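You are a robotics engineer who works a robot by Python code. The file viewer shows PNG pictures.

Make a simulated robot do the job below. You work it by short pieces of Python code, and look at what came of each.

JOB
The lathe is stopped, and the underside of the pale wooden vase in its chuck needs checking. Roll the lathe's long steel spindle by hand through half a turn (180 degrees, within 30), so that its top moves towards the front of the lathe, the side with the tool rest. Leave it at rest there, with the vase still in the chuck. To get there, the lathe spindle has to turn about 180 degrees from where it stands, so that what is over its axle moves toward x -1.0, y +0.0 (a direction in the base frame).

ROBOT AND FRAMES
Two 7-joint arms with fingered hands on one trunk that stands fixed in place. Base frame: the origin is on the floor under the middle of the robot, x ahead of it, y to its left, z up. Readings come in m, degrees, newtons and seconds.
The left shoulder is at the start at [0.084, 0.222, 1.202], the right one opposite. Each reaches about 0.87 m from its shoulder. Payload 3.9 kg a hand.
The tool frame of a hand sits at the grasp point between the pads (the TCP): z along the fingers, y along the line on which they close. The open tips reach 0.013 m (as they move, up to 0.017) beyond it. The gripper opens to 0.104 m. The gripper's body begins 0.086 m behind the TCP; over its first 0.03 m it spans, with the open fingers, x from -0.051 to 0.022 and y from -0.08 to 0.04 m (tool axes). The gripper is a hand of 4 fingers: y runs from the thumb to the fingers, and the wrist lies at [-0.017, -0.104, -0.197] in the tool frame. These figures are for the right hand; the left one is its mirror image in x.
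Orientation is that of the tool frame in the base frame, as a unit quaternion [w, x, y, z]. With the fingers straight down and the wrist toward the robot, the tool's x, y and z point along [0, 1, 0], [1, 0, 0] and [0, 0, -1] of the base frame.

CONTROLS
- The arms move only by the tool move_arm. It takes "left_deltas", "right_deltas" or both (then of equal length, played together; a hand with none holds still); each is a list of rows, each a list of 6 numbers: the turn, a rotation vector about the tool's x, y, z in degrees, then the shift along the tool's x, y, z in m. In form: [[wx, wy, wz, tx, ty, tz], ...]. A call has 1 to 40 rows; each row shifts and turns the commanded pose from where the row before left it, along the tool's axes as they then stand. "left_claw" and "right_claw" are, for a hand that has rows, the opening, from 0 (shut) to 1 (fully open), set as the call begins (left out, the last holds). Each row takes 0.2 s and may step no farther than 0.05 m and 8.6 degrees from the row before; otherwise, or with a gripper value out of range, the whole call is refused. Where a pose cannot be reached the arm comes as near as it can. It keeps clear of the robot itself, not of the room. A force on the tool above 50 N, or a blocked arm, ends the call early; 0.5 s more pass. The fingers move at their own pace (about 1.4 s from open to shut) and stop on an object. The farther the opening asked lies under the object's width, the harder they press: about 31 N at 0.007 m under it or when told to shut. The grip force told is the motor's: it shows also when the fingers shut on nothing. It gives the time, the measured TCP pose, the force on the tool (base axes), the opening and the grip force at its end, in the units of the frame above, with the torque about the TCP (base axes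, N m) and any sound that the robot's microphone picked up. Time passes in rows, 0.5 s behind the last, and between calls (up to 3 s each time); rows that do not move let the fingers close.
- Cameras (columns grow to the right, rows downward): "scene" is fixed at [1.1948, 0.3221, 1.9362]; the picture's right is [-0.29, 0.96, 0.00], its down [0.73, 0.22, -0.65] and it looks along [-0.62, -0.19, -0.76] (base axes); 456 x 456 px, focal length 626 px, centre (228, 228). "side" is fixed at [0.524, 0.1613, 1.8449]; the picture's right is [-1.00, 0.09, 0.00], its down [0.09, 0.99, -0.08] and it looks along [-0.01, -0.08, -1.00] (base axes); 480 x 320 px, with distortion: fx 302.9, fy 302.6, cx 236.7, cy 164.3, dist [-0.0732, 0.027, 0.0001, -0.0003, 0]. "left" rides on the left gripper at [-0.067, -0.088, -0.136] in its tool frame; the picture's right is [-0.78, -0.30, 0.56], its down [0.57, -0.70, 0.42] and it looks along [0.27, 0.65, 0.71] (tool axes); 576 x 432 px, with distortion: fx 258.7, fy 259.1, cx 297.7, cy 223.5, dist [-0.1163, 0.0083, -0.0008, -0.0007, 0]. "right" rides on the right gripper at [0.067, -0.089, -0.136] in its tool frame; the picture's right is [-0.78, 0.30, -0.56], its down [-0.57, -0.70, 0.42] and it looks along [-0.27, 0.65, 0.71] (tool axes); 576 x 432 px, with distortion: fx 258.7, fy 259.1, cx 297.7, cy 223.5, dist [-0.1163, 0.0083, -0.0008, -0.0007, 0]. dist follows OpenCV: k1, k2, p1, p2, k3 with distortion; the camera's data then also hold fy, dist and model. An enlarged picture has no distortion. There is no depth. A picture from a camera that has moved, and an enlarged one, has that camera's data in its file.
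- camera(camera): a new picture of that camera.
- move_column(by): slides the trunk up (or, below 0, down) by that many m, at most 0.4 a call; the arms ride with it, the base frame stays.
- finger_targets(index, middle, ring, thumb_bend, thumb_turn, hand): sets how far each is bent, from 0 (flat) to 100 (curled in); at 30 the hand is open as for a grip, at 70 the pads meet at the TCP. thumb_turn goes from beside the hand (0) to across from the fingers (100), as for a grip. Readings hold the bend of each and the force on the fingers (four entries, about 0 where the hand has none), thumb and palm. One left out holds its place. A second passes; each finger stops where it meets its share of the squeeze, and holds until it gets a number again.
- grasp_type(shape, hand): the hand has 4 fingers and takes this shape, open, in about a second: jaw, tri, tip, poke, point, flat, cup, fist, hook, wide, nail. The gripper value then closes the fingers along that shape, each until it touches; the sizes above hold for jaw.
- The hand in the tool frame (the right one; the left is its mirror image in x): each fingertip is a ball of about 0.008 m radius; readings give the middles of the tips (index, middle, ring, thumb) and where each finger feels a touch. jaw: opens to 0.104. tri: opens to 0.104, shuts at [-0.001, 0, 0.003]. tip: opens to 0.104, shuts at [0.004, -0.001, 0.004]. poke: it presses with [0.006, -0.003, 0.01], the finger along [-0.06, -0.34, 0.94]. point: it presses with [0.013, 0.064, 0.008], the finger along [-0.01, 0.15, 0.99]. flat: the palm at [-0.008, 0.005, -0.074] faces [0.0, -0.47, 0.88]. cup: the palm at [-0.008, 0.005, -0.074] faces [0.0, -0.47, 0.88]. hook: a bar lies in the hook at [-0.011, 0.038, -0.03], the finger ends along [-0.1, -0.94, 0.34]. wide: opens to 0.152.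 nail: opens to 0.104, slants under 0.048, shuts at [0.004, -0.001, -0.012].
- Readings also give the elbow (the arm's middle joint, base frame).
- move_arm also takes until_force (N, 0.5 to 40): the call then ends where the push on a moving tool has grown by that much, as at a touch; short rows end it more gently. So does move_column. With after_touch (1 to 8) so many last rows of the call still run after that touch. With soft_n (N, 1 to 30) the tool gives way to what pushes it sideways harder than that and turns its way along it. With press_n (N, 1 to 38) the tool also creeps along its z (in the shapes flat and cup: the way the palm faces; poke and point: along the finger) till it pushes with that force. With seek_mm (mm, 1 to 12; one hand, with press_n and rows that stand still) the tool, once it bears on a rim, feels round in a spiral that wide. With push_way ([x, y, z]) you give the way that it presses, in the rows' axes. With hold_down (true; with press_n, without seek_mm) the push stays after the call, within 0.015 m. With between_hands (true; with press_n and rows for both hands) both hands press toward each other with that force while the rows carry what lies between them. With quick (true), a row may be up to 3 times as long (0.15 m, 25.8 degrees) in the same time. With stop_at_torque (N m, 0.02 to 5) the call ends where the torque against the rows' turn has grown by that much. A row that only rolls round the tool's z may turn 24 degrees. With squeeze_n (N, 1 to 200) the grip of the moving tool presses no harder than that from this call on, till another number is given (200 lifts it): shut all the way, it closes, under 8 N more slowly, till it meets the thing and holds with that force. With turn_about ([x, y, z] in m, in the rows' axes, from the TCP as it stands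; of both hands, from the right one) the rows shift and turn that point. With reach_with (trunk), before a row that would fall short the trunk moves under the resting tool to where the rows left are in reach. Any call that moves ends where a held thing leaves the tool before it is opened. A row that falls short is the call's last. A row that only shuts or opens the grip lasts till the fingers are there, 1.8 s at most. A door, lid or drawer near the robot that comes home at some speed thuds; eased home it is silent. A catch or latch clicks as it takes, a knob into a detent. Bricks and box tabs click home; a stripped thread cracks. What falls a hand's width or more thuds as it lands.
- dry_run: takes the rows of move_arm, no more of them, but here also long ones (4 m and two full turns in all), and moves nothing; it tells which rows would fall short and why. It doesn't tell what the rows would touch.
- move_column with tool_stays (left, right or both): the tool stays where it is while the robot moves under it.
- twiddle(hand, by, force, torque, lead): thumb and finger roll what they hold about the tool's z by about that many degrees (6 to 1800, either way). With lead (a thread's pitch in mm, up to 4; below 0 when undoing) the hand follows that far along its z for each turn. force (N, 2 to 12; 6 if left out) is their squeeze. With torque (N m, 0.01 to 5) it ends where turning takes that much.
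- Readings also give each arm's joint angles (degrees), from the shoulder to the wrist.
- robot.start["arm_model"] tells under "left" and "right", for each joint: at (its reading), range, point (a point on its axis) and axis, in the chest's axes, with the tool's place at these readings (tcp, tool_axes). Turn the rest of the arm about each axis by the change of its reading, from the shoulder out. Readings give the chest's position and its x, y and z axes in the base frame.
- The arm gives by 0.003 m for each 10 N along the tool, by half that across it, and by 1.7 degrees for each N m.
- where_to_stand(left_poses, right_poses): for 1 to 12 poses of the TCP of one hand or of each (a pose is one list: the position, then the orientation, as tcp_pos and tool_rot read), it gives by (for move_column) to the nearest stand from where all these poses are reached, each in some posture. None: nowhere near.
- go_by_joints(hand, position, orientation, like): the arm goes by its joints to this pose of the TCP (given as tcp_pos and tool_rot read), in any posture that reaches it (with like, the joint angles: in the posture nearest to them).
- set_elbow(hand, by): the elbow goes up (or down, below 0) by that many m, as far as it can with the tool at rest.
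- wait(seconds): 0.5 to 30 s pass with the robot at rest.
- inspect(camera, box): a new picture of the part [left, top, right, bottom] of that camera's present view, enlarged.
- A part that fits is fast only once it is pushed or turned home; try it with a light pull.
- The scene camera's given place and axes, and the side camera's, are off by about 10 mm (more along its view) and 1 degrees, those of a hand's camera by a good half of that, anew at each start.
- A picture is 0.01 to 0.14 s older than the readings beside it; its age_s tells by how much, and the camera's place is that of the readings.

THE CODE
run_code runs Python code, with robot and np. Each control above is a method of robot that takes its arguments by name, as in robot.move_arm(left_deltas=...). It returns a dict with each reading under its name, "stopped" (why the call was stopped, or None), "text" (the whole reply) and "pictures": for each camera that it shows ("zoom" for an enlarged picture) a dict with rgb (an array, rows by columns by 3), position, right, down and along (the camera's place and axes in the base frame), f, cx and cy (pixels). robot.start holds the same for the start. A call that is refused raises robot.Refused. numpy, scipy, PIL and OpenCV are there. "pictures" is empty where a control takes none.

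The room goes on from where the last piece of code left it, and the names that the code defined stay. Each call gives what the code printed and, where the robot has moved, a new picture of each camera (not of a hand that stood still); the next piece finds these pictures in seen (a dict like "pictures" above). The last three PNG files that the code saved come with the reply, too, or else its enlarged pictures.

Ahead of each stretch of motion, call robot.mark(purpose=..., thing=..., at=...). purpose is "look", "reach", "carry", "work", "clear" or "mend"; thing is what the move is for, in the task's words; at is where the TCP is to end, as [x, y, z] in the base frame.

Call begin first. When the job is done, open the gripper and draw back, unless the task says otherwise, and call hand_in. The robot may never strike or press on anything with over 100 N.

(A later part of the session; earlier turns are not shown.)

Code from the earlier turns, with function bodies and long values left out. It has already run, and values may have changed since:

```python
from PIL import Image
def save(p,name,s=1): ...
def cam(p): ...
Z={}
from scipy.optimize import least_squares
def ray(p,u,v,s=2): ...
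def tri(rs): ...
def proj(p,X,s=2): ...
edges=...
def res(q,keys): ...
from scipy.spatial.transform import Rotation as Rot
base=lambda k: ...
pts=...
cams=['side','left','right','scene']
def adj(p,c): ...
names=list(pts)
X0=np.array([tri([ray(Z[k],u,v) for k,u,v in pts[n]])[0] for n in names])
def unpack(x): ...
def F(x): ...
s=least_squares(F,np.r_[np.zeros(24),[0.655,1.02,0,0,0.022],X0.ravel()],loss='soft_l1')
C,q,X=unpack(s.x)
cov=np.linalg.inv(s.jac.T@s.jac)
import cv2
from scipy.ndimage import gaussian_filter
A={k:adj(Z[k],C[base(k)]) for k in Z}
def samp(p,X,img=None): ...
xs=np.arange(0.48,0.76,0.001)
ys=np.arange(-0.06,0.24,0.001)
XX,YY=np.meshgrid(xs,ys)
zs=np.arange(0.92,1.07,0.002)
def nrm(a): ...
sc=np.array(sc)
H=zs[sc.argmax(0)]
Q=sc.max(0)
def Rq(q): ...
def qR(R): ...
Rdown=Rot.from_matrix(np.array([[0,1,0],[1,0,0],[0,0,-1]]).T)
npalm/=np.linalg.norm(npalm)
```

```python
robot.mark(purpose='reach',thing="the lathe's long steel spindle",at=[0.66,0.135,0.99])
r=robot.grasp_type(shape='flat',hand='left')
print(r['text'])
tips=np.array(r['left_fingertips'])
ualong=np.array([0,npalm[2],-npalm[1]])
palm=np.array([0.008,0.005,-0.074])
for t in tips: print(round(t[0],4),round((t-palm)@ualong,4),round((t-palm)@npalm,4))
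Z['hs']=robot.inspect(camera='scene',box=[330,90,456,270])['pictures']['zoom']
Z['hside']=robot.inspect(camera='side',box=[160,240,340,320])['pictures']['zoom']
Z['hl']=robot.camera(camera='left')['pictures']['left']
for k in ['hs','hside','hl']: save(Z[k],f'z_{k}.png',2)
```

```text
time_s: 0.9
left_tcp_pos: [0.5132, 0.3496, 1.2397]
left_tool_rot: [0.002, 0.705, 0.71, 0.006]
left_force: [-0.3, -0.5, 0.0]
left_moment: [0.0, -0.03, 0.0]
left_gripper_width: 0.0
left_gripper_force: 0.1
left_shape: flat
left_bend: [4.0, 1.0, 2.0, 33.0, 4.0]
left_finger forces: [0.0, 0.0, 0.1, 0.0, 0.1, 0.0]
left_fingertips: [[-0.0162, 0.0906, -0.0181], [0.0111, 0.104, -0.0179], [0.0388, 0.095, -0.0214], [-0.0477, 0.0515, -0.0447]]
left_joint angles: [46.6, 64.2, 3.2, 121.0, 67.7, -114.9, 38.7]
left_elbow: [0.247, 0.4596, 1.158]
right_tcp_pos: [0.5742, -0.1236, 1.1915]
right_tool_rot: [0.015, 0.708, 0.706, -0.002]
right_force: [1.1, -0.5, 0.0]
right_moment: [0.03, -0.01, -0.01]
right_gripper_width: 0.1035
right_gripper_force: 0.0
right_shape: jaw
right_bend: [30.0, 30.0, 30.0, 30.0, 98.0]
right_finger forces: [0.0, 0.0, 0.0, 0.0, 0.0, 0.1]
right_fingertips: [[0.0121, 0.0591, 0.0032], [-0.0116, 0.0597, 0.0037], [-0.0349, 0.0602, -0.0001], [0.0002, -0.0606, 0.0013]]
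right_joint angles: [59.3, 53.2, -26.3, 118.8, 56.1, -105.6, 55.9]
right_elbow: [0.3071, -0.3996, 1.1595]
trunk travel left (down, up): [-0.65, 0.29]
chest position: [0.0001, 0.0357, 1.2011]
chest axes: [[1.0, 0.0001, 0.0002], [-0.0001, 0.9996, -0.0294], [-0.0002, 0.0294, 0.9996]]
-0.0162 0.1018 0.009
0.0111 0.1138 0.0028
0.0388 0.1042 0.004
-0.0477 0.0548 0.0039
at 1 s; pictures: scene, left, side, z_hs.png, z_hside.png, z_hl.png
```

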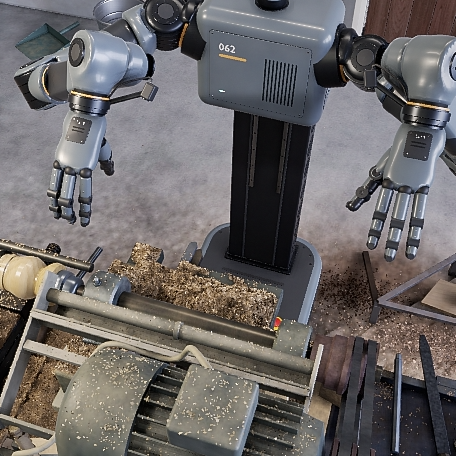

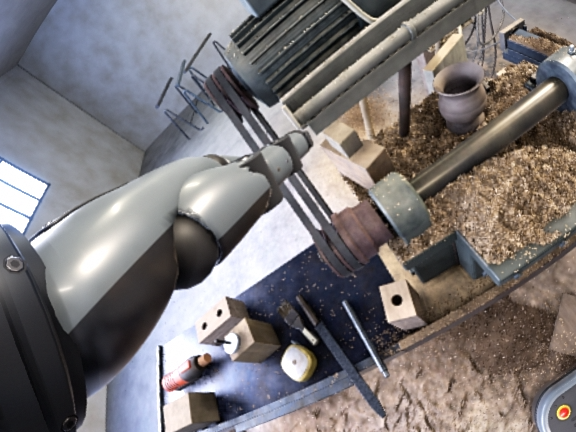

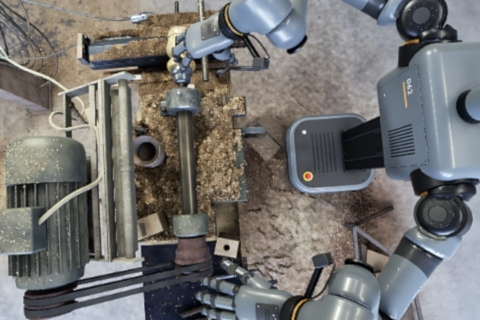

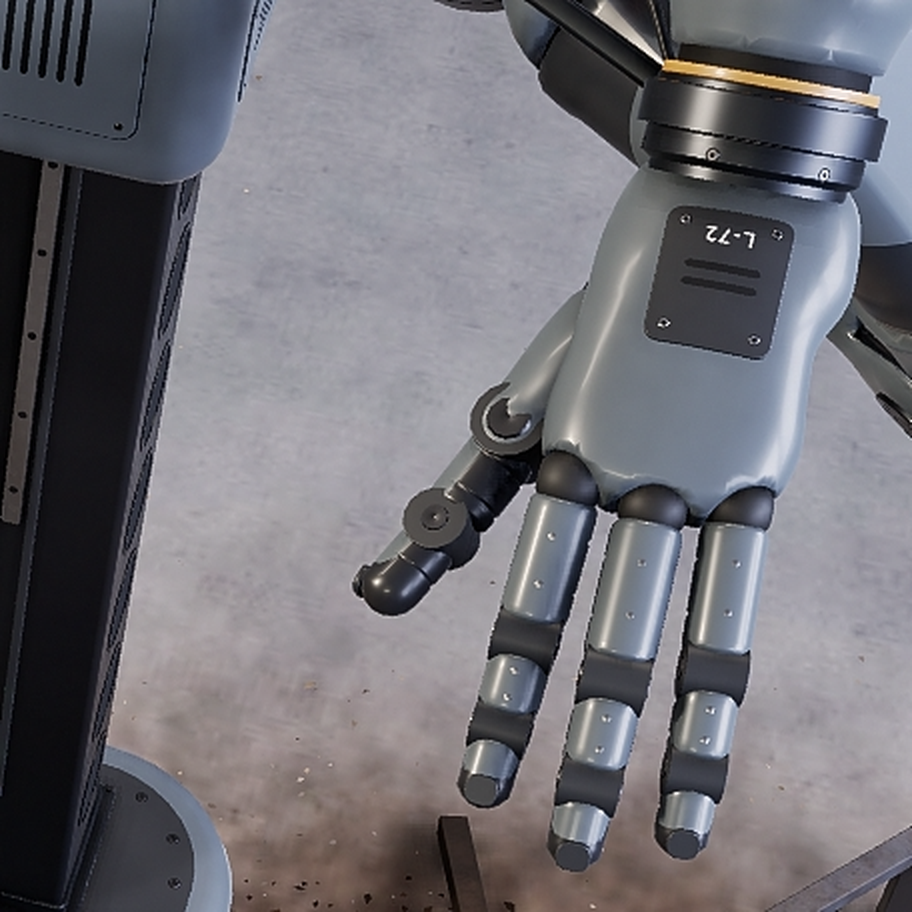

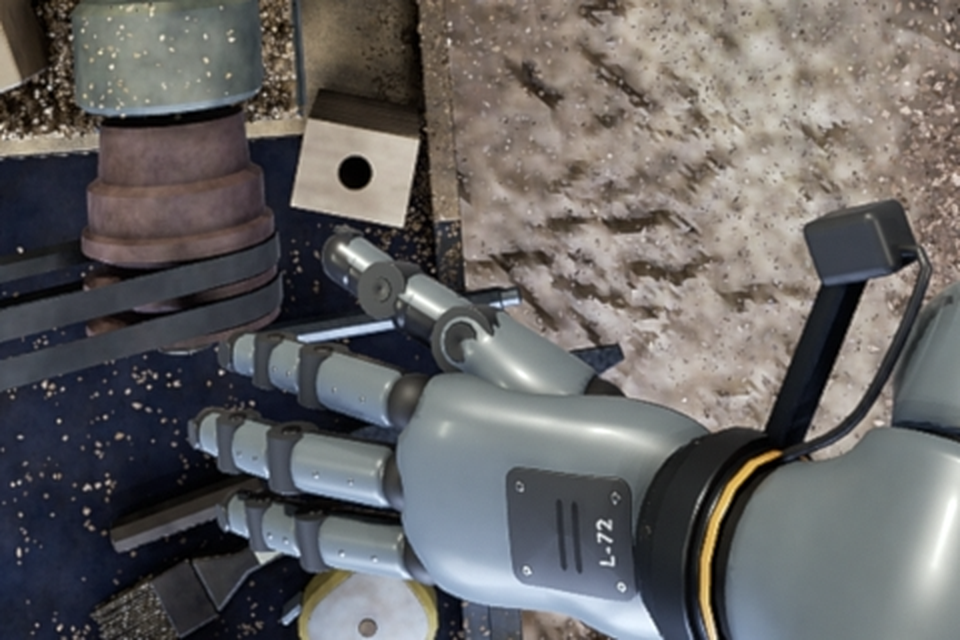

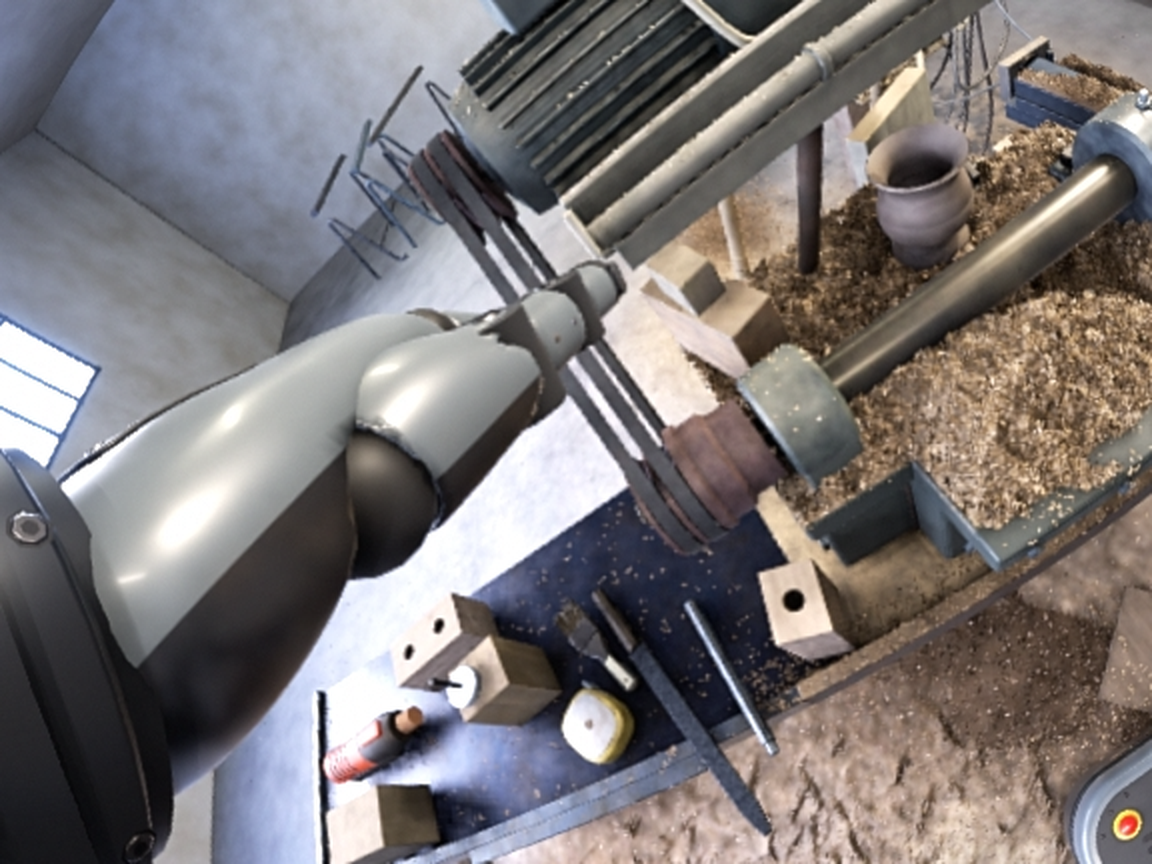

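```python
print('rod foot',tri([ray(A['left'],322,458),ray(A['right2'],750,315)]))
print('rod top',tri([ray(A['left'],335,280),ray(A['right2'],806,148)]))
# lower front edge of motor beam: intersect planes from two views
def plane(p,a,b):
    o,d1=ray(p,*a);_,d2=ray(p,*b);n=np.cross(d1,d2);return n/np.linalg.norm(n),o
n1,o1=plane(A['left'],(110,457),(660,5));n2,o2=plane(A['right2'],(645,3),(1140,428))
for y in (0.0,0.14,0.25):
    M=np.array([[n1[0],n1[2]],[n2[0],n2[2]]]);b=np.array([n1@o1-n1[1]*y,n2@o2-n2[1]*y]);print('beam edge',y,np.linalg.solve(M,b),np.linalg.cond(M))
for y,(u,v) in ((0.1,(275,360)),):
    for z in (1.12,1.14,1.16):
        o,d=ray(A['side'],u,v);print(z,o+d*(z-o[2])/d[2])
print('bearing face',tri([ray(A['sideB'],485,283),ray(A['right2'],190,140)]))
from scipy.spatial.transform import Slerp
def rows_from(p0,R0,poses):
    out=[];p,R=np.array(p0),R0
    for pn,Rn in poses:
        out.append([*np.degrees((R.inv()*Rn).as_rotvec()),*R.inv().apply(pn-p)]);p,R=pn,Rn
    return [[float(v) for v in a] for a in out]
pitch=6
Rw=Rot.from_euler('y',-28.1+pitch,degrees=True)*Rdown
nW=Rw.apply(npalm);uW=Rw.apply(ualong)
cT=np.array([0,palm[1],palm[2]])+0.02*ualong+0.014*npalm
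axis=np.array([0.6578,0.14,1.0203]);rad=0.022
cEnd=axis-nW*(rad+0.016)
p0=np.array(r['left_tcp_pos']);R0=Rq(r['left_tool_rot'])
c0=p0+R0.apply(cT)
B=[c0,np.array([0.53,0.15,1.21]),np.array([0.55,0.14,1.075]),cEnd]
N=16;poses=[];sl=Slerp([0,1],Rot.concatenate([R0,Rw]))
for i in range(1,N+1):
    t=i/N;t=0.5*t+0.5*(3*t*t-2*t**3)
    c=(1-t)**3*B[0]+3*(1-t)**2*t*B[1]+3*(1-t)*t*t*B[2]+t**3*B[3]
    R=sl(min(1,t/0.8));poses.append((c-R.apply(cT),R))
    P=poses[-1][0]
    print(i,'c',c.round(3),'mid tip',(P+R.apply(tips[1])).round(3),'ring',(P+R.apply(tips[2])).round(3),'thumb',(P+R.apply(tips[3])).round(3))
rows=rows_from(p0,R0,poses)
print(np.linalg.norm(np.array(rows)[:,3:],axis=1).round(3))
extra=[[0,0,0,*(npalm*0.02)],[0,0,0,*(-ualong*0.04)],[0,0,0,*(-ualong*0.04)]]
print(robot.dry_run(left_deltas=rows+[[float(v) for v in e] for e in extra])['text'])
```

```text
rod foot (array([0.82916543, 0.14569308, 0.9618209 ]), [0.0002, 0.0002])
rod top (array([0.79231916, 0.11370336, 1.11856827]), [0.0004, 0.0004])
beam edge 0.0 [0.77434949 1.13382004] 90.16658087917021
beam edge 0.14 [0.81964853 1.10391358] 90.16658087917021
beam edge 0.25 [0.85524063 1.08041565] 90.16658087917021
1.12 [0.77352647 0.10034082 1.12      ]
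1.14 [0.76675936 0.10209932 1.14      ]
1.16 [0.75999226 0.10385782 1.16      ]
bearing face (array([0.64635757, 0.22391006, 1.06312861]), [0.0048, 0.0048])
1 c [0.529 0.328 1.283] mid tip [0.618 0.34  1.251] ring [0.608 0.368 1.254] thumb [0.565 0.281 1.276]
2 c [0.529 0.303 1.27 ] mid tip [0.619 0.315 1.241] ring [0.61  0.343 1.244] thumb [0.566 0.256 1.264]
3 c [0.531 0.276 1.255] mid tip [0.621 0.288 1.228] ring [0.611 0.316 1.231] thumb [0.567 0.229 1.25 ]
4 c [0.532 0.25  1.237] mid tip [0.623 0.262 1.212] ring [0.614 0.289 1.215] thumb [0.569 0.202 1.233]
5 c [0.535 0.225 1.217] mid tip [0.627 0.237 1.195] ring [0.618 0.264 1.197] thumb [0.572 0.178 1.214]
6 c [0.54  0.203 1.195] mid tip [0.632 0.215 1.176] ring [0.623 0.242 1.178] thumb [0.576 0.156 1.194]
7 c [0.546 0.185 1.173] mid tip [0.639 0.196 1.157] ring [0.629 0.224 1.159] thumb [0.582 0.137 1.173]
8 c [0.554 0.17  1.151] mid tip [0.647 0.181 1.139] ring [0.638 0.209 1.14 ] thumb [0.59  0.122 1.152]
9 c [0.564 0.159 1.13 ] mid tip [0.658 0.17  1.121] ring [0.648 0.198 1.122] thumb [0.6   0.111 1.132]
10 c [0.576 0.151 1.111] mid tip [0.67  0.162 1.106] ring [0.66  0.19  1.106] thumb [0.612 0.103 1.115]
11 c [0.589 0.146 1.095] mid tip [0.684 0.157 1.093] ring [0.674 0.185 1.093] thumb [0.625 0.098 1.1  ]
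12 c [0.604 0.143 1.082] mid tip [0.699 0.154 1.083] ring [0.689 0.182 1.083] thumb [0.64  0.095 1.088]
13 c [0.62  0.141 1.072] mid tip [0.714 0.152 1.073] ring [0.705 0.18  1.073] thumb [0.656 0.093 1.078]
14 c [0.636 0.14  1.065] mid tip [0.73  0.151 1.066] ring [0.72  0.179 1.066] thumb [0.671 0.093 1.071]
15 c [0.65 0.14 1.06] mid tip [0.744 0.151 1.062] ring [0.735 0.179 1.062] thumb [0.685 0.092 1.067]
16 c [0.662 0.14  1.058] mid tip [0.756 0.151 1.059] ring [0.747 0.179 1.059] thumb [0.697 0.092 1.064]
[0.023 0.028 0.031 0.032 0.033 0.032 0.03  0.028 0.027 0.025 0.023 0.021
 0.019 0.017 0.015 0.012]
every row is in reach
left fingertips at the last pose, as now bent (base frame): [[0.661, 0.122, 1.043], [0.675, 0.149, 1.047], [0.665, 0.176, 1.047], [0.616, 0.09, 1.053]]
at 1 s; pictures: scene, side
```

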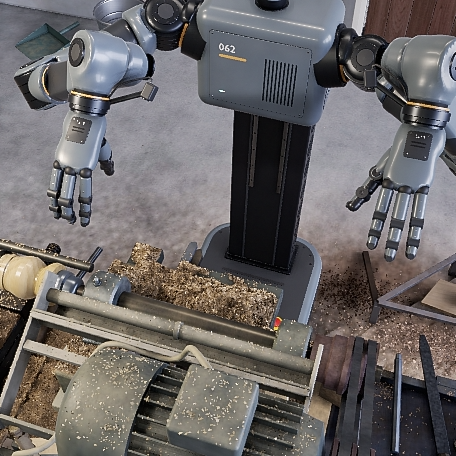

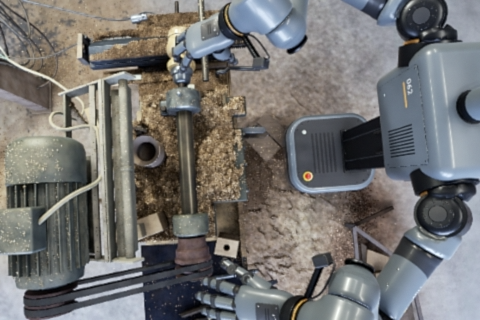

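```python
def snap():
    return {'scene':robot.inspect(camera='scene',box=[0,240,76,316])['pictures']['zoom'],
     'right':robot.inspect(camera='right',box=[240,250,336,322])['pictures']['zoom'],
     'side':robot.inspect(camera='side',box=[152,228,232,281])['pictures']['zoom'],
     'scenep':robot.inspect(camera='scene',box=[300,325,376,401])['pictures']['zoom']}
S={}
S['start']=snap()
robot.mark(purpose='reach',thing="the lathe's long steel spindle",at=[float(v) for v in poses[-1][0]])
r=robot.move_arm(left_deltas=rows)
print(r['text']);print(poses[-1][0],qR(Rw))
S['hover']=snap()
def sheet(keys,name):
    W=Image.new('RGB',(456+576+480+456,456*len(keys)))
    for j,k in enumerate(keys):
        x=0
        for c in ('scene','right','side','scenep'):
            im=Image.fromarray(S[k][c]['rgb'].astype(np.uint8));W.paste(im,(x,456*j));x+=im.width
    W.save(name)
sheet(['start','hover'],'sheet.png')
save(robot.inspect(camera='right',box=[0,50,220,260])['pictures']['zoom'],'a.png',2)
save(robot.inspect(camera='side',box=[130,110,270,230])['pictures']['zoom'],'b.png',2)
```

```text
time_s: 5.2
left_tcp_pos: [0.6639, 0.1356, 1.0036]
left_tool_rot: [0.132, 0.696, 0.693, 0.136]
left_force: [0.2, 0.1, -0.9]
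left_moment: [0.0, 0.01, 0.0]
left_gripper_width: 0.0
left_gripper_force: 0.0
left_shape: flat
left_bend: [3.0, 0.0, 0.0, 71.0, 0.0]
left_finger forces: [0.1, 0.0, 0.1, 0.0, 0.1, 0.0]
left_fingertips: [[-0.0157, 0.091, -0.0193], [0.0106, 0.1057, -0.019], [0.0388, 0.0972, -0.024], [-0.0418, 0.0564, -0.047]]
left_joint angles: [44.5, 46.0, -51.1, 109.8, 9.8, -71.3, 67.1]
left_elbow: [0.2855, 0.3891, 1.0707]
right_tcp_pos: [0.5746, -0.1235, 1.1914]
right_tool_rot: [0.014, 0.708, 0.706, -0.003]
right_force: [-0.6, -0.1, -0.8]
right_moment: [-0.05, 0.03, -0.01]
right_gripper_width: 0.1035
right_gripper_force: 0.0
right_shape: jaw
right_bend: [30.0, 30.0, 30.0, 30.0, 98.0]
right_finger forces: [0.1, 0.0, 0.0, 0.0, 0.0, 0.1]
right_fingertips: [[0.0121, 0.0591, 0.0032], [-0.0116, 0.0597, 0.0037], [-0.0349, 0.0602, -0.0001], [0.0002, -0.0606, 0.0013]]
right_joint angles: [59.7, 52.9, -26.5, 118.7, 56.0, -105.8, 56.1]
right_elbow: [0.3088, -0.4016, 1.1574]
left joints allow a turn about the tool's z of: [230.0, -100.0]
trunk travel left (down, up): [-0.65, 0.29]
chest position: [0.0009, 0.0353, 1.2002]
chest axes: [[1.0, 0.0, 0.0], [0.0, 0.9996, -0.0281], [0.0, 0.0281, 0.9996]]
[0.66655888 0.14       1.00366305] [0.1355280129052318, 0.6939972317797524, 0.6939972317797524, 0.1355280129052318]
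at 5 s; pictures: scene, left, side, sheet.png, a.png, b.png
```

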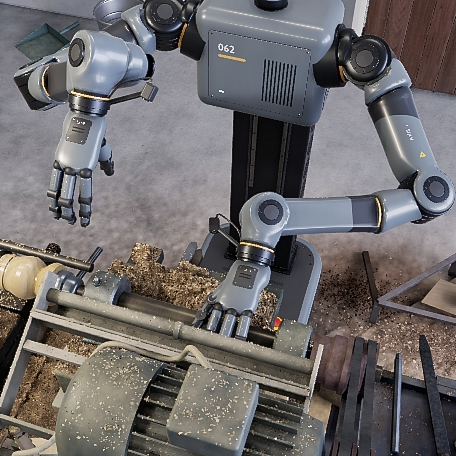

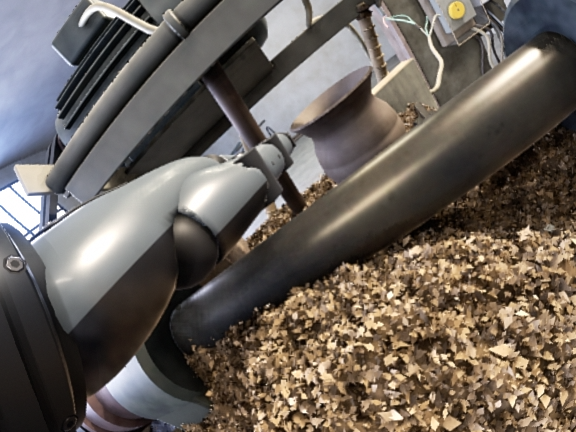

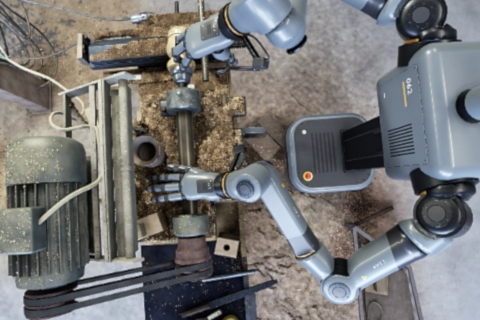

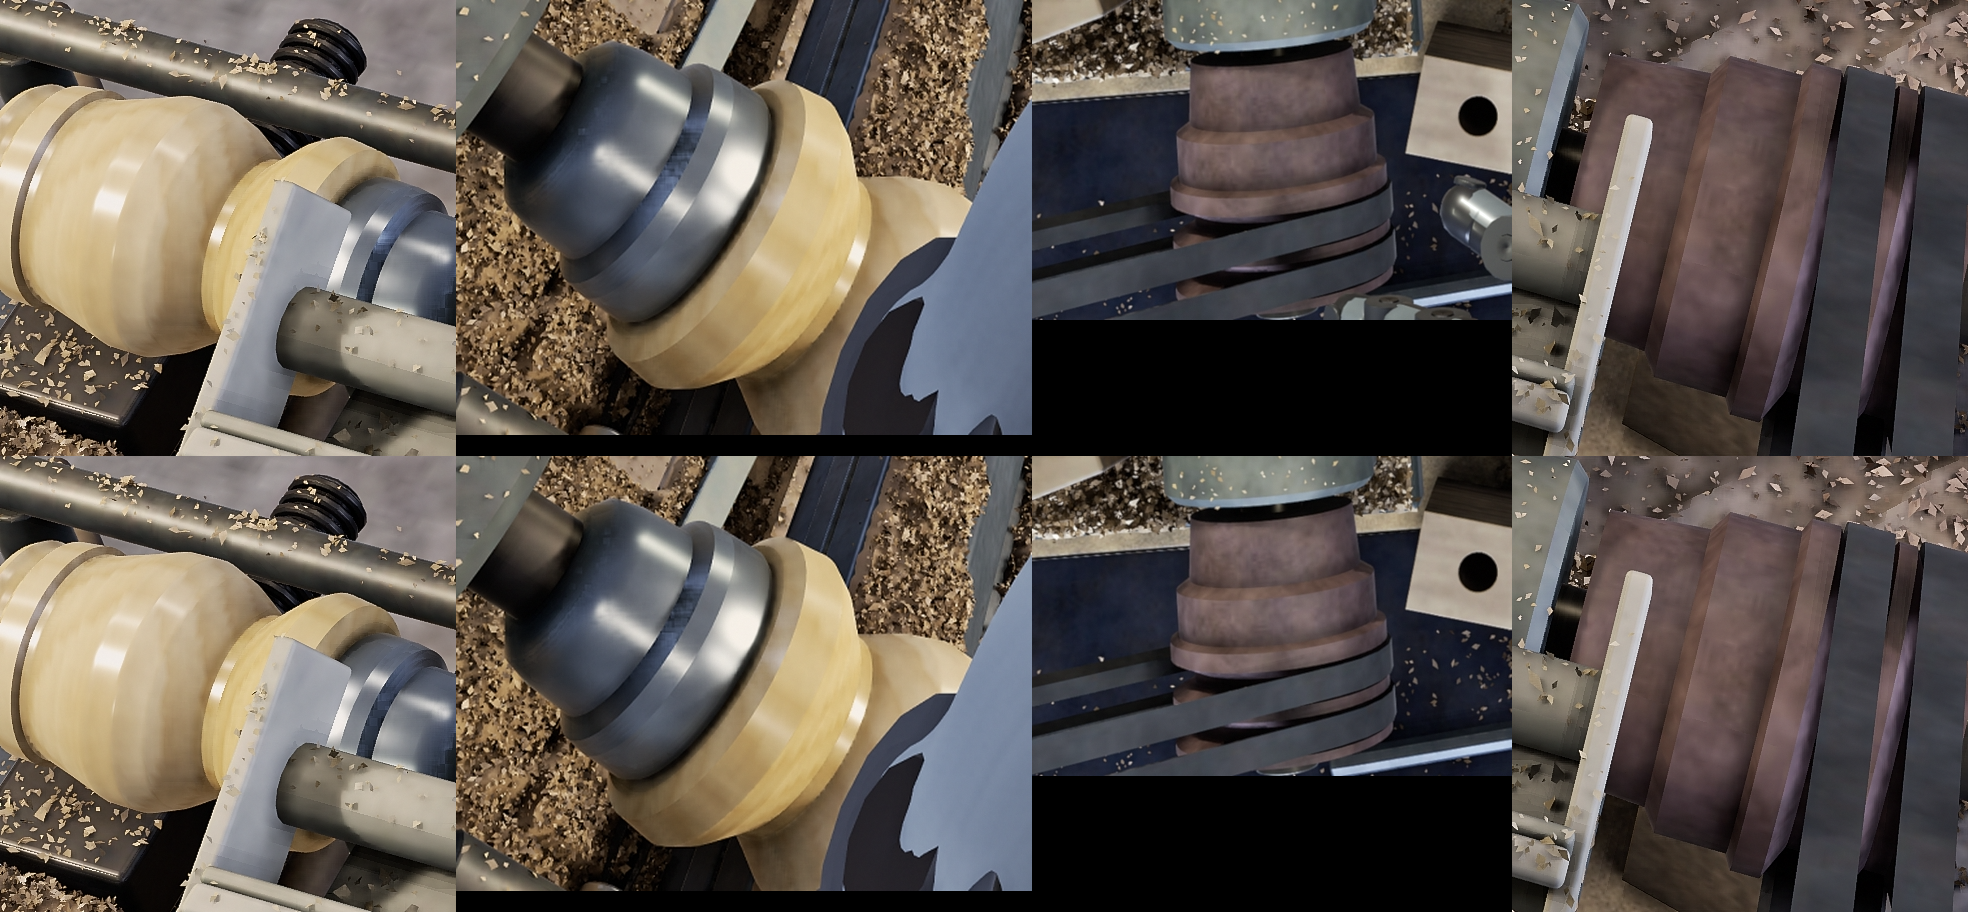

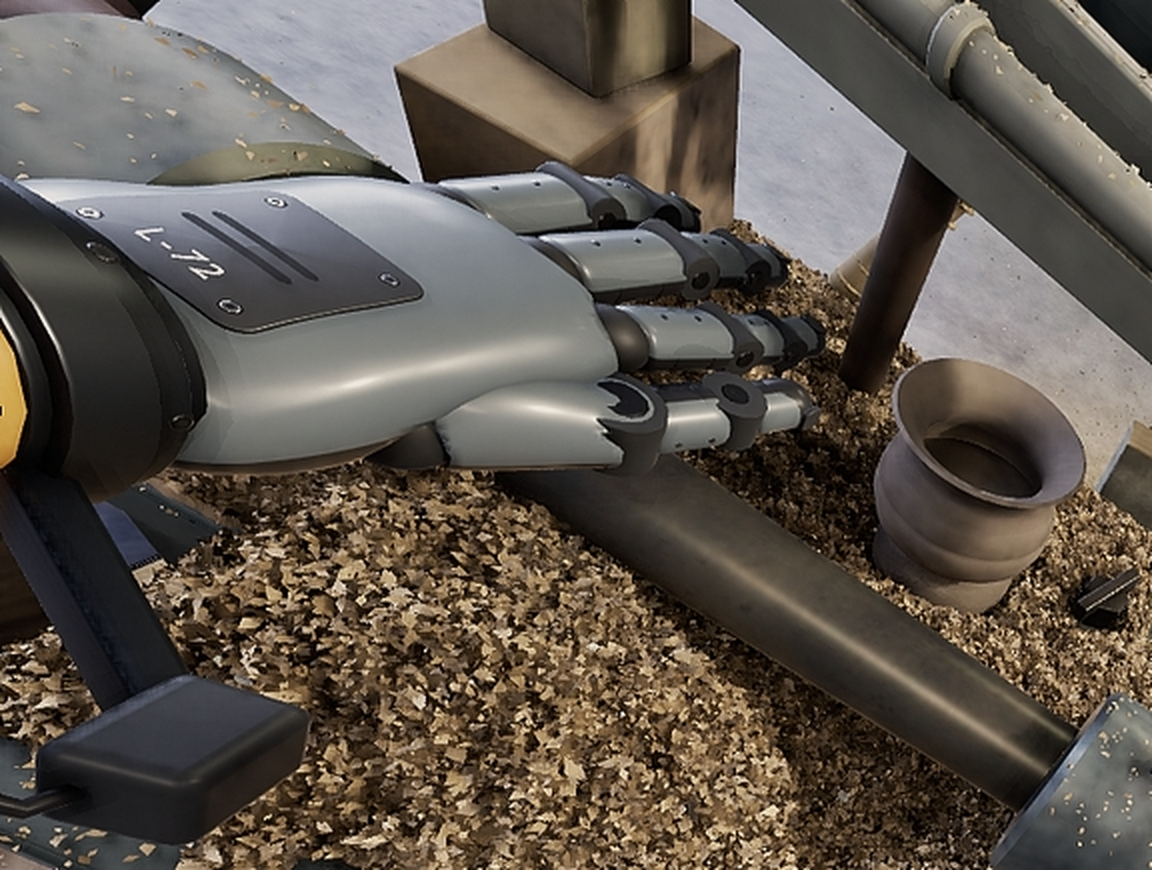

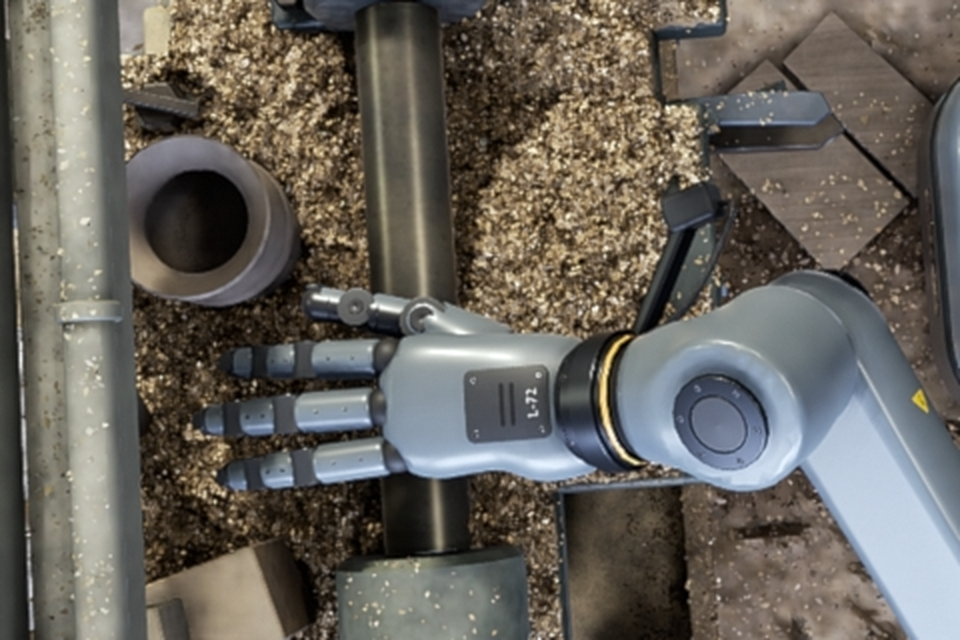

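```python
Z['leftN']=robot.inspect(camera='left',box=[150,120,420,360])['pictures']['zoom']
Z['leftM']=robot.inspect(camera='left',box=[330,40,560,270])['pictures']['zoom']
for k in ('leftN','leftM'):
    print(cam(Z[k]))
    g=(255*(Z[k]['rgb']/255.)**0.7)
    save({'rgb':g},f'z_{k}.png',2)
```

```text
{'position': array([0.5319, 0.0677, 1.0977]), 'right': array([-0.069 , -0.7718, -0.632 ]), 'down': array([-0.4907,  0.5779, -0.6521]), 'along': array([ 0.8686,  0.2651, -0.4186]), 'f': 436.6, 'cx': 312.4, 'cy': 185.2, 'age_s': 0.033, 'rgb': (435, 576, 3)}
{'position': array([0.5319, 0.0677, 1.0977]), 'right': array([-0.069 , -0.7718, -0.632 ]), 'down': array([-0.4907,  0.5779, -0.6521]), 'along': array([ 0.8686,  0.2651, -0.4186]), 'f': 371.9, 'cx': 8.9, 'cy': 355.3, 'age_s': 0.033, 'rgb': (435, 576, 3)}
at 5 s; pictures: z_leftN.png, z_leftM.png
```

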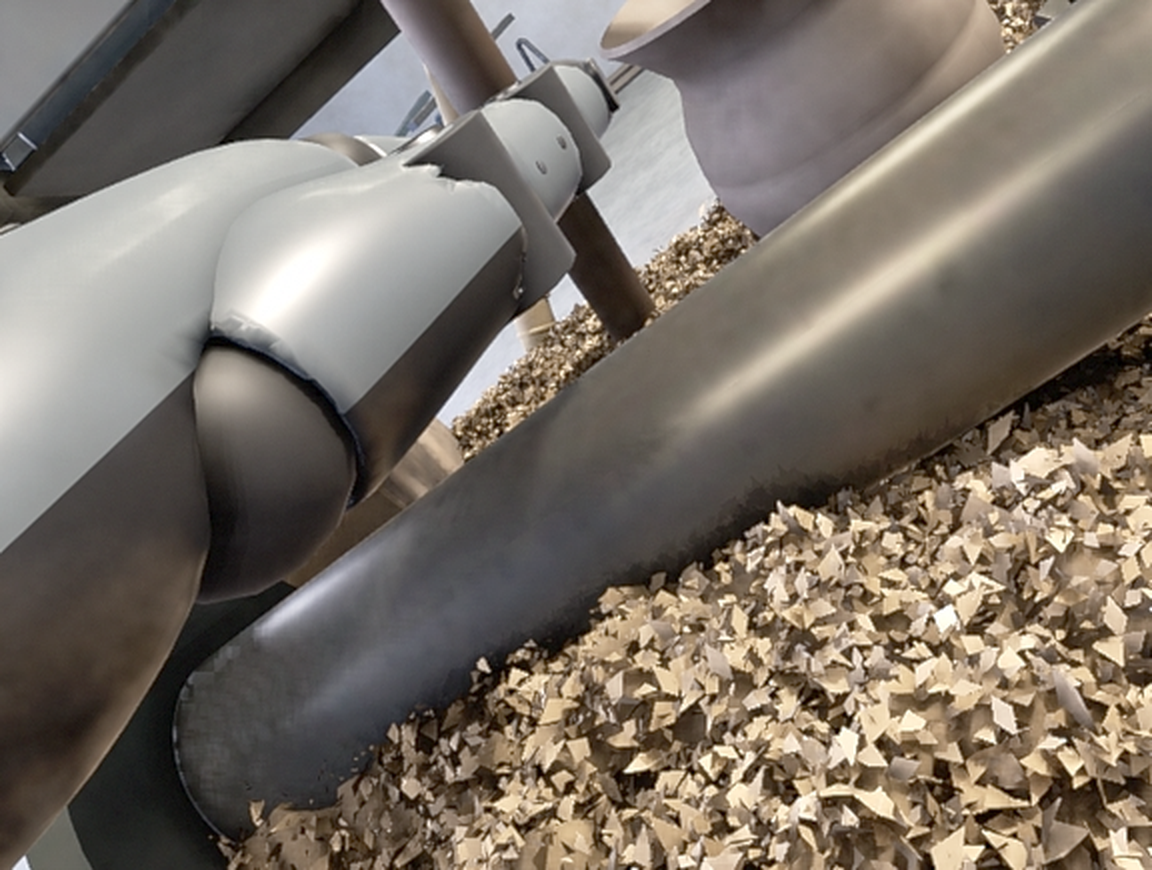

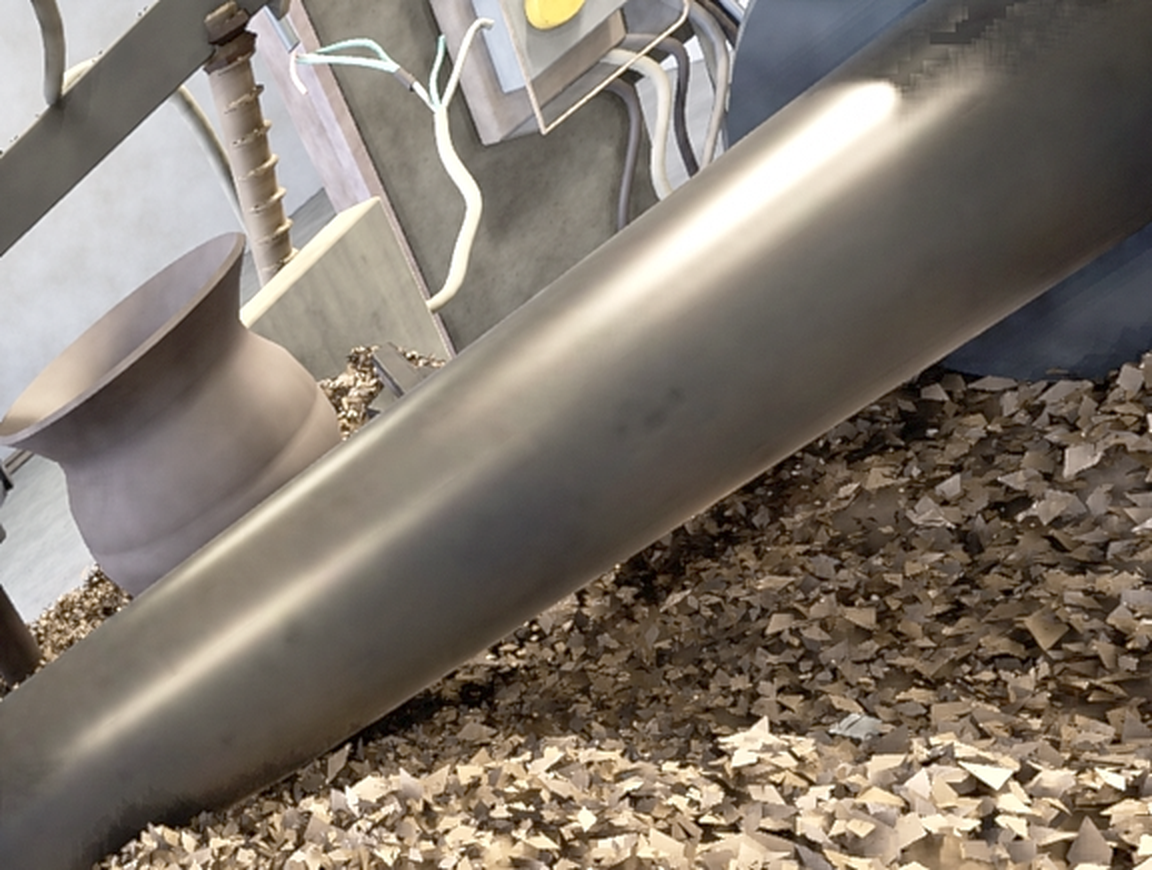

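```python
edges['leftM']=[(135,597),(455,358),(830,75),(345,740),(690,520),(1148,225)]
edges['leftN']=[(300,587),(760,240)]
A={k:adj(Z[k],C[base(k)]) for k in Z if not k.startswith('h')}
def res2(q):
    x0,z0,ax,r_=q;P=np.array([x0,0,z0]);a=np.array([ax,1,0]);a/=np.linalg.norm(a);out=[]
    for k in edges:
        p=Z[k] if k in('leftM','leftN') else A[k]
        for u,v in edges[k]:
            o,d=ray(p,u,v);n=np.cross(a,d);n/=np.linalg.norm(n);out.append(abs((o-P)@n)-r_)
    return np.array(out)
s2=least_squares(res2,[0.657,1.02,0,0.022],loss='soft_l1',f_scale=0.001);print(s2.x.round(4),s2.fun.round(4))
def snap2():
    d=snap();d['left']=robot.inspect(camera='left',box=[330,40,560,270])['pictures']['zoom'];return d
S['hover']=snap2()
def brief(r):
    print({k:r[k] for k in r if k in('stopped','time_s','left_tcp_pos','left_tool_rot','left_force','left_moment','left_bend','left_finger forces','left_fingertips') or 'touch' in k or 'sound' in k})
row=lambda v:[0.,0.,0.,*[float(a) for a in v]]
robot.mark(purpose='reach',thing="the lathe's long steel spindle",at=[0.662,0.136,0.988])
r=robot.move_arm(left_deltas=[row(npalm*0.004)]*7,until_force=4)
print(r['text'])
S['touch']=snap2()
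```

```text
[0.6572 1.0178 0.0078 0.0217] [-0.0003 -0.0001  0.0002 -0.0011 -0.0008  0.0006 -0.0021 -0.0007 -0.0009
  0.001  -0.0055 -0.0002  0.0011  0.0016  0.0058  0.0008  0.0002 -0.0003
 -0.0003 -0.0006  0.0021 -0.0001  0.0003  0.0017 -0.0046  0.0005 -0.0003
 -0.0007 -0.0006  0.0016  0.0013  0.0007 -0.0004 -0.0005]
time_s: 7.1
left_tcp_pos: [0.662, 0.1369, 0.9767]
left_tool_rot: [0.134, 0.694, 0.694, 0.136]
left_force: [1.7, 1.9, 2.6]
left_moment: [-0.09, 0.06, 0.04]
left_gripper_width: 0.0
left_gripper_force: 0.0
left_shape: flat
left_bend: [1.0, 0.0, 0.0, 71.0, 0.0]
left_finger forces: [0.0, 0.0, 0.1, 0.0, 2.4, 0.0]
left_fingertips: [[-0.0159, 0.0926, -0.02], [0.0106, 0.1057, -0.019], [0.0388, 0.0972, -0.024], [-0.0415, 0.0545, -0.047]]
left_touch: [-, -, -, [-0.0342, 0.0231, -0.055]]
left_joint angles: [42.4, 45.8, -52.6, 108.5, 6.8, -68.8, 69.0]
left_elbow: [0.276, 0.39, 1.0642]
right_tcp_pos: [0.574, -0.1235, 1.1917]
right_tool_rot: [0.015, 0.708, 0.706, -0.002]
right_force: [-0.4, 0.3, -0.2]
right_moment: [0.0, 0.04, -0.02]
right_gripper_width: 0.1035
right_gripper_force: 0.0
right_shape: jaw
right_bend: [30.0, 30.0, 30.0, 30.0, 98.0]
right_finger forces: [0.1, 0.0, 0.0, 0.1, 0.0, 0.0]
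right_fingertips: [[0.0121, 0.0591, 0.0032], [-0.0116, 0.0597, 0.0037], [-0.0349, 0.0602, -0.0001], [0.0002, -0.0606, 0.0013]]
right_joint angles: [59.7, 52.9, -26.5, 118.6, 56.1, -105.8, 56.1]
right_elbow: [0.3111, -0.3988, 1.1574]
left joints allow a turn about the tool's z of: [230.0, -110.0]
trunk travel left (down, up): [-0.65, 0.29]
chest position: [-0.0004, 0.0343, 1.1999]
chest axes: [[1.0, 0.0001, 0.0005], [-0.0001, 0.9996, -0.0281], [-0.0005, 0.0281, 0.9996]]
at 7 s; pictures: scene, left, side, 043_zoom.png, 044_zoom.png, 045_zoom.png
```

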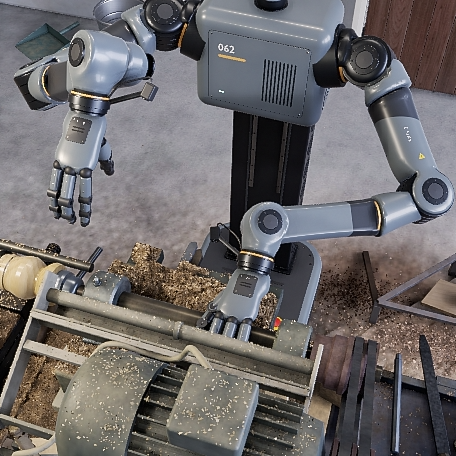

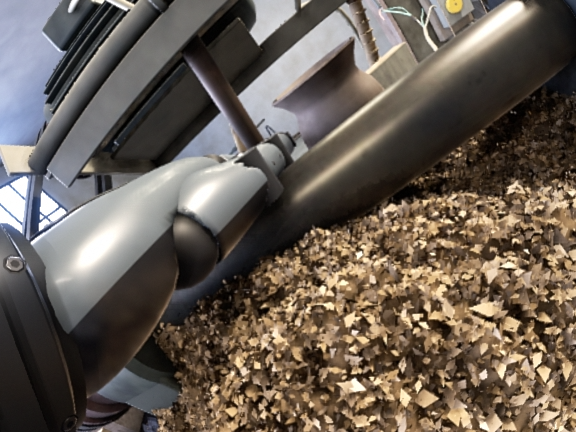

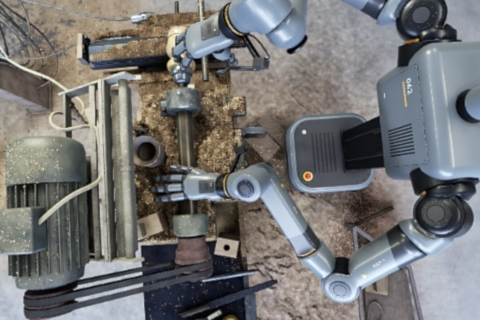

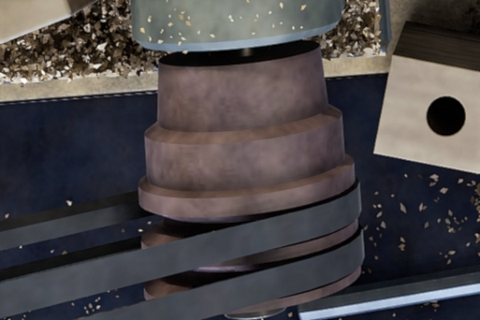

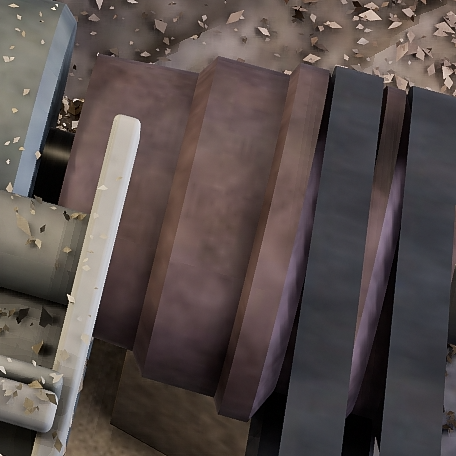

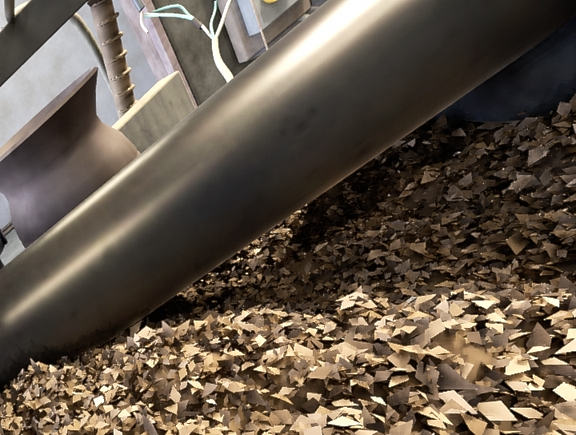

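```python
pT=np.array(r['left_tcp_pos'])
robot.mark(purpose='work',thing="the lathe's long steel spindle",at=[float(v) for v in pT-uW*0.068])
r=robot.move_arm(left_deltas=[row([0,0,0])]*2+[row(-ualong*d) for d in (0.002,0.004,0.005,0.005,0.004,0.003)],press_n=10,hold_down=True)
print(r['text'])
print('rolled',(pT-np.array(r['left_tcp_pos']))@uW)
S['r1']=snap2()
sheet(['touch','r1'],'sheet.png')
save(robot.inspect(camera='right',box=[0,50,220,260])['pictures']['zoom'],'a.png',2)
```

```text
time_s: 9.2
left_tcp_pos: [0.6389, 0.1374, 0.9778]
left_tool_rot: [0.14, 0.693, 0.694, 0.136]
left_force: [1.9, 0.9, 7.7]
left_still pressing with: 10
left_moment: [-0.29, -0.03, 0.09]
left_gripper_width: 0.0
left_gripper_force: 0.2
left_shape: flat
left_bend: [1.0, 0.0, 0.0, 70.0, 1.0]
left_finger forces: [0.0, 0.1, 0.0, 0.1, 8.7, 0.0]
left_fingertips: [[-0.0161, 0.0921, -0.0205], [0.0106, 0.1057, -0.019], [0.0388, 0.0972, -0.024], [-0.039, 0.0567, -0.0466]]
left_touch: [-, -, -, [-0.031, 0.0344, -0.0531]]
left_joint angles: [39.4, 47.2, -52.0, 113.5, 4.8, -70.7, 70.2]
left_elbow: [0.2623, 0.3996, 1.0541]
right_tcp_pos: [0.574, -0.1237, 1.1915]
right_tool_rot: [0.015, 0.708, 0.706, -0.002]
right_force: [0.7, -0.4, 0.8]
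right_moment: [-0.05, -0.02, 0.01]
right_gripper_width: 0.1035
right_gripper_force: 0.1
right_shape: jaw
right_bend: [30.0, 30.0, 30.0, 30.0, 98.0]
right_finger forces: [0.0, 0.0, 0.1, 0.0, 0.0, 0.1]
right_fingertips: [[0.0121, 0.0591, 0.0032], [-0.0116, 0.0597, 0.0037], [-0.0349, 0.0602, -0.0001], [0.0002, -0.0606, 0.0013]]
right_joint angles: [59.7, 52.9, -26.5, 118.6, 56.1, -105.8, 56.1]
right_elbow: [0.3111, -0.3988, 1.1574]
left joints allow a turn about the tool's z of: [240.0, -100.0]
trunk travel left (down, up): [-0.65, 0.29]
chest position: [-0.0005, 0.0342, 1.1998]
chest axes: [[1.0, 0.0003, 0.0005], [-0.0003, 0.9996, -0.0279], [-0.0005, 0.0279, 0.9996]]
rolled 0.023088292438747226
at 9 s; pictures: scene, left, side, sheet.png, a.png
```

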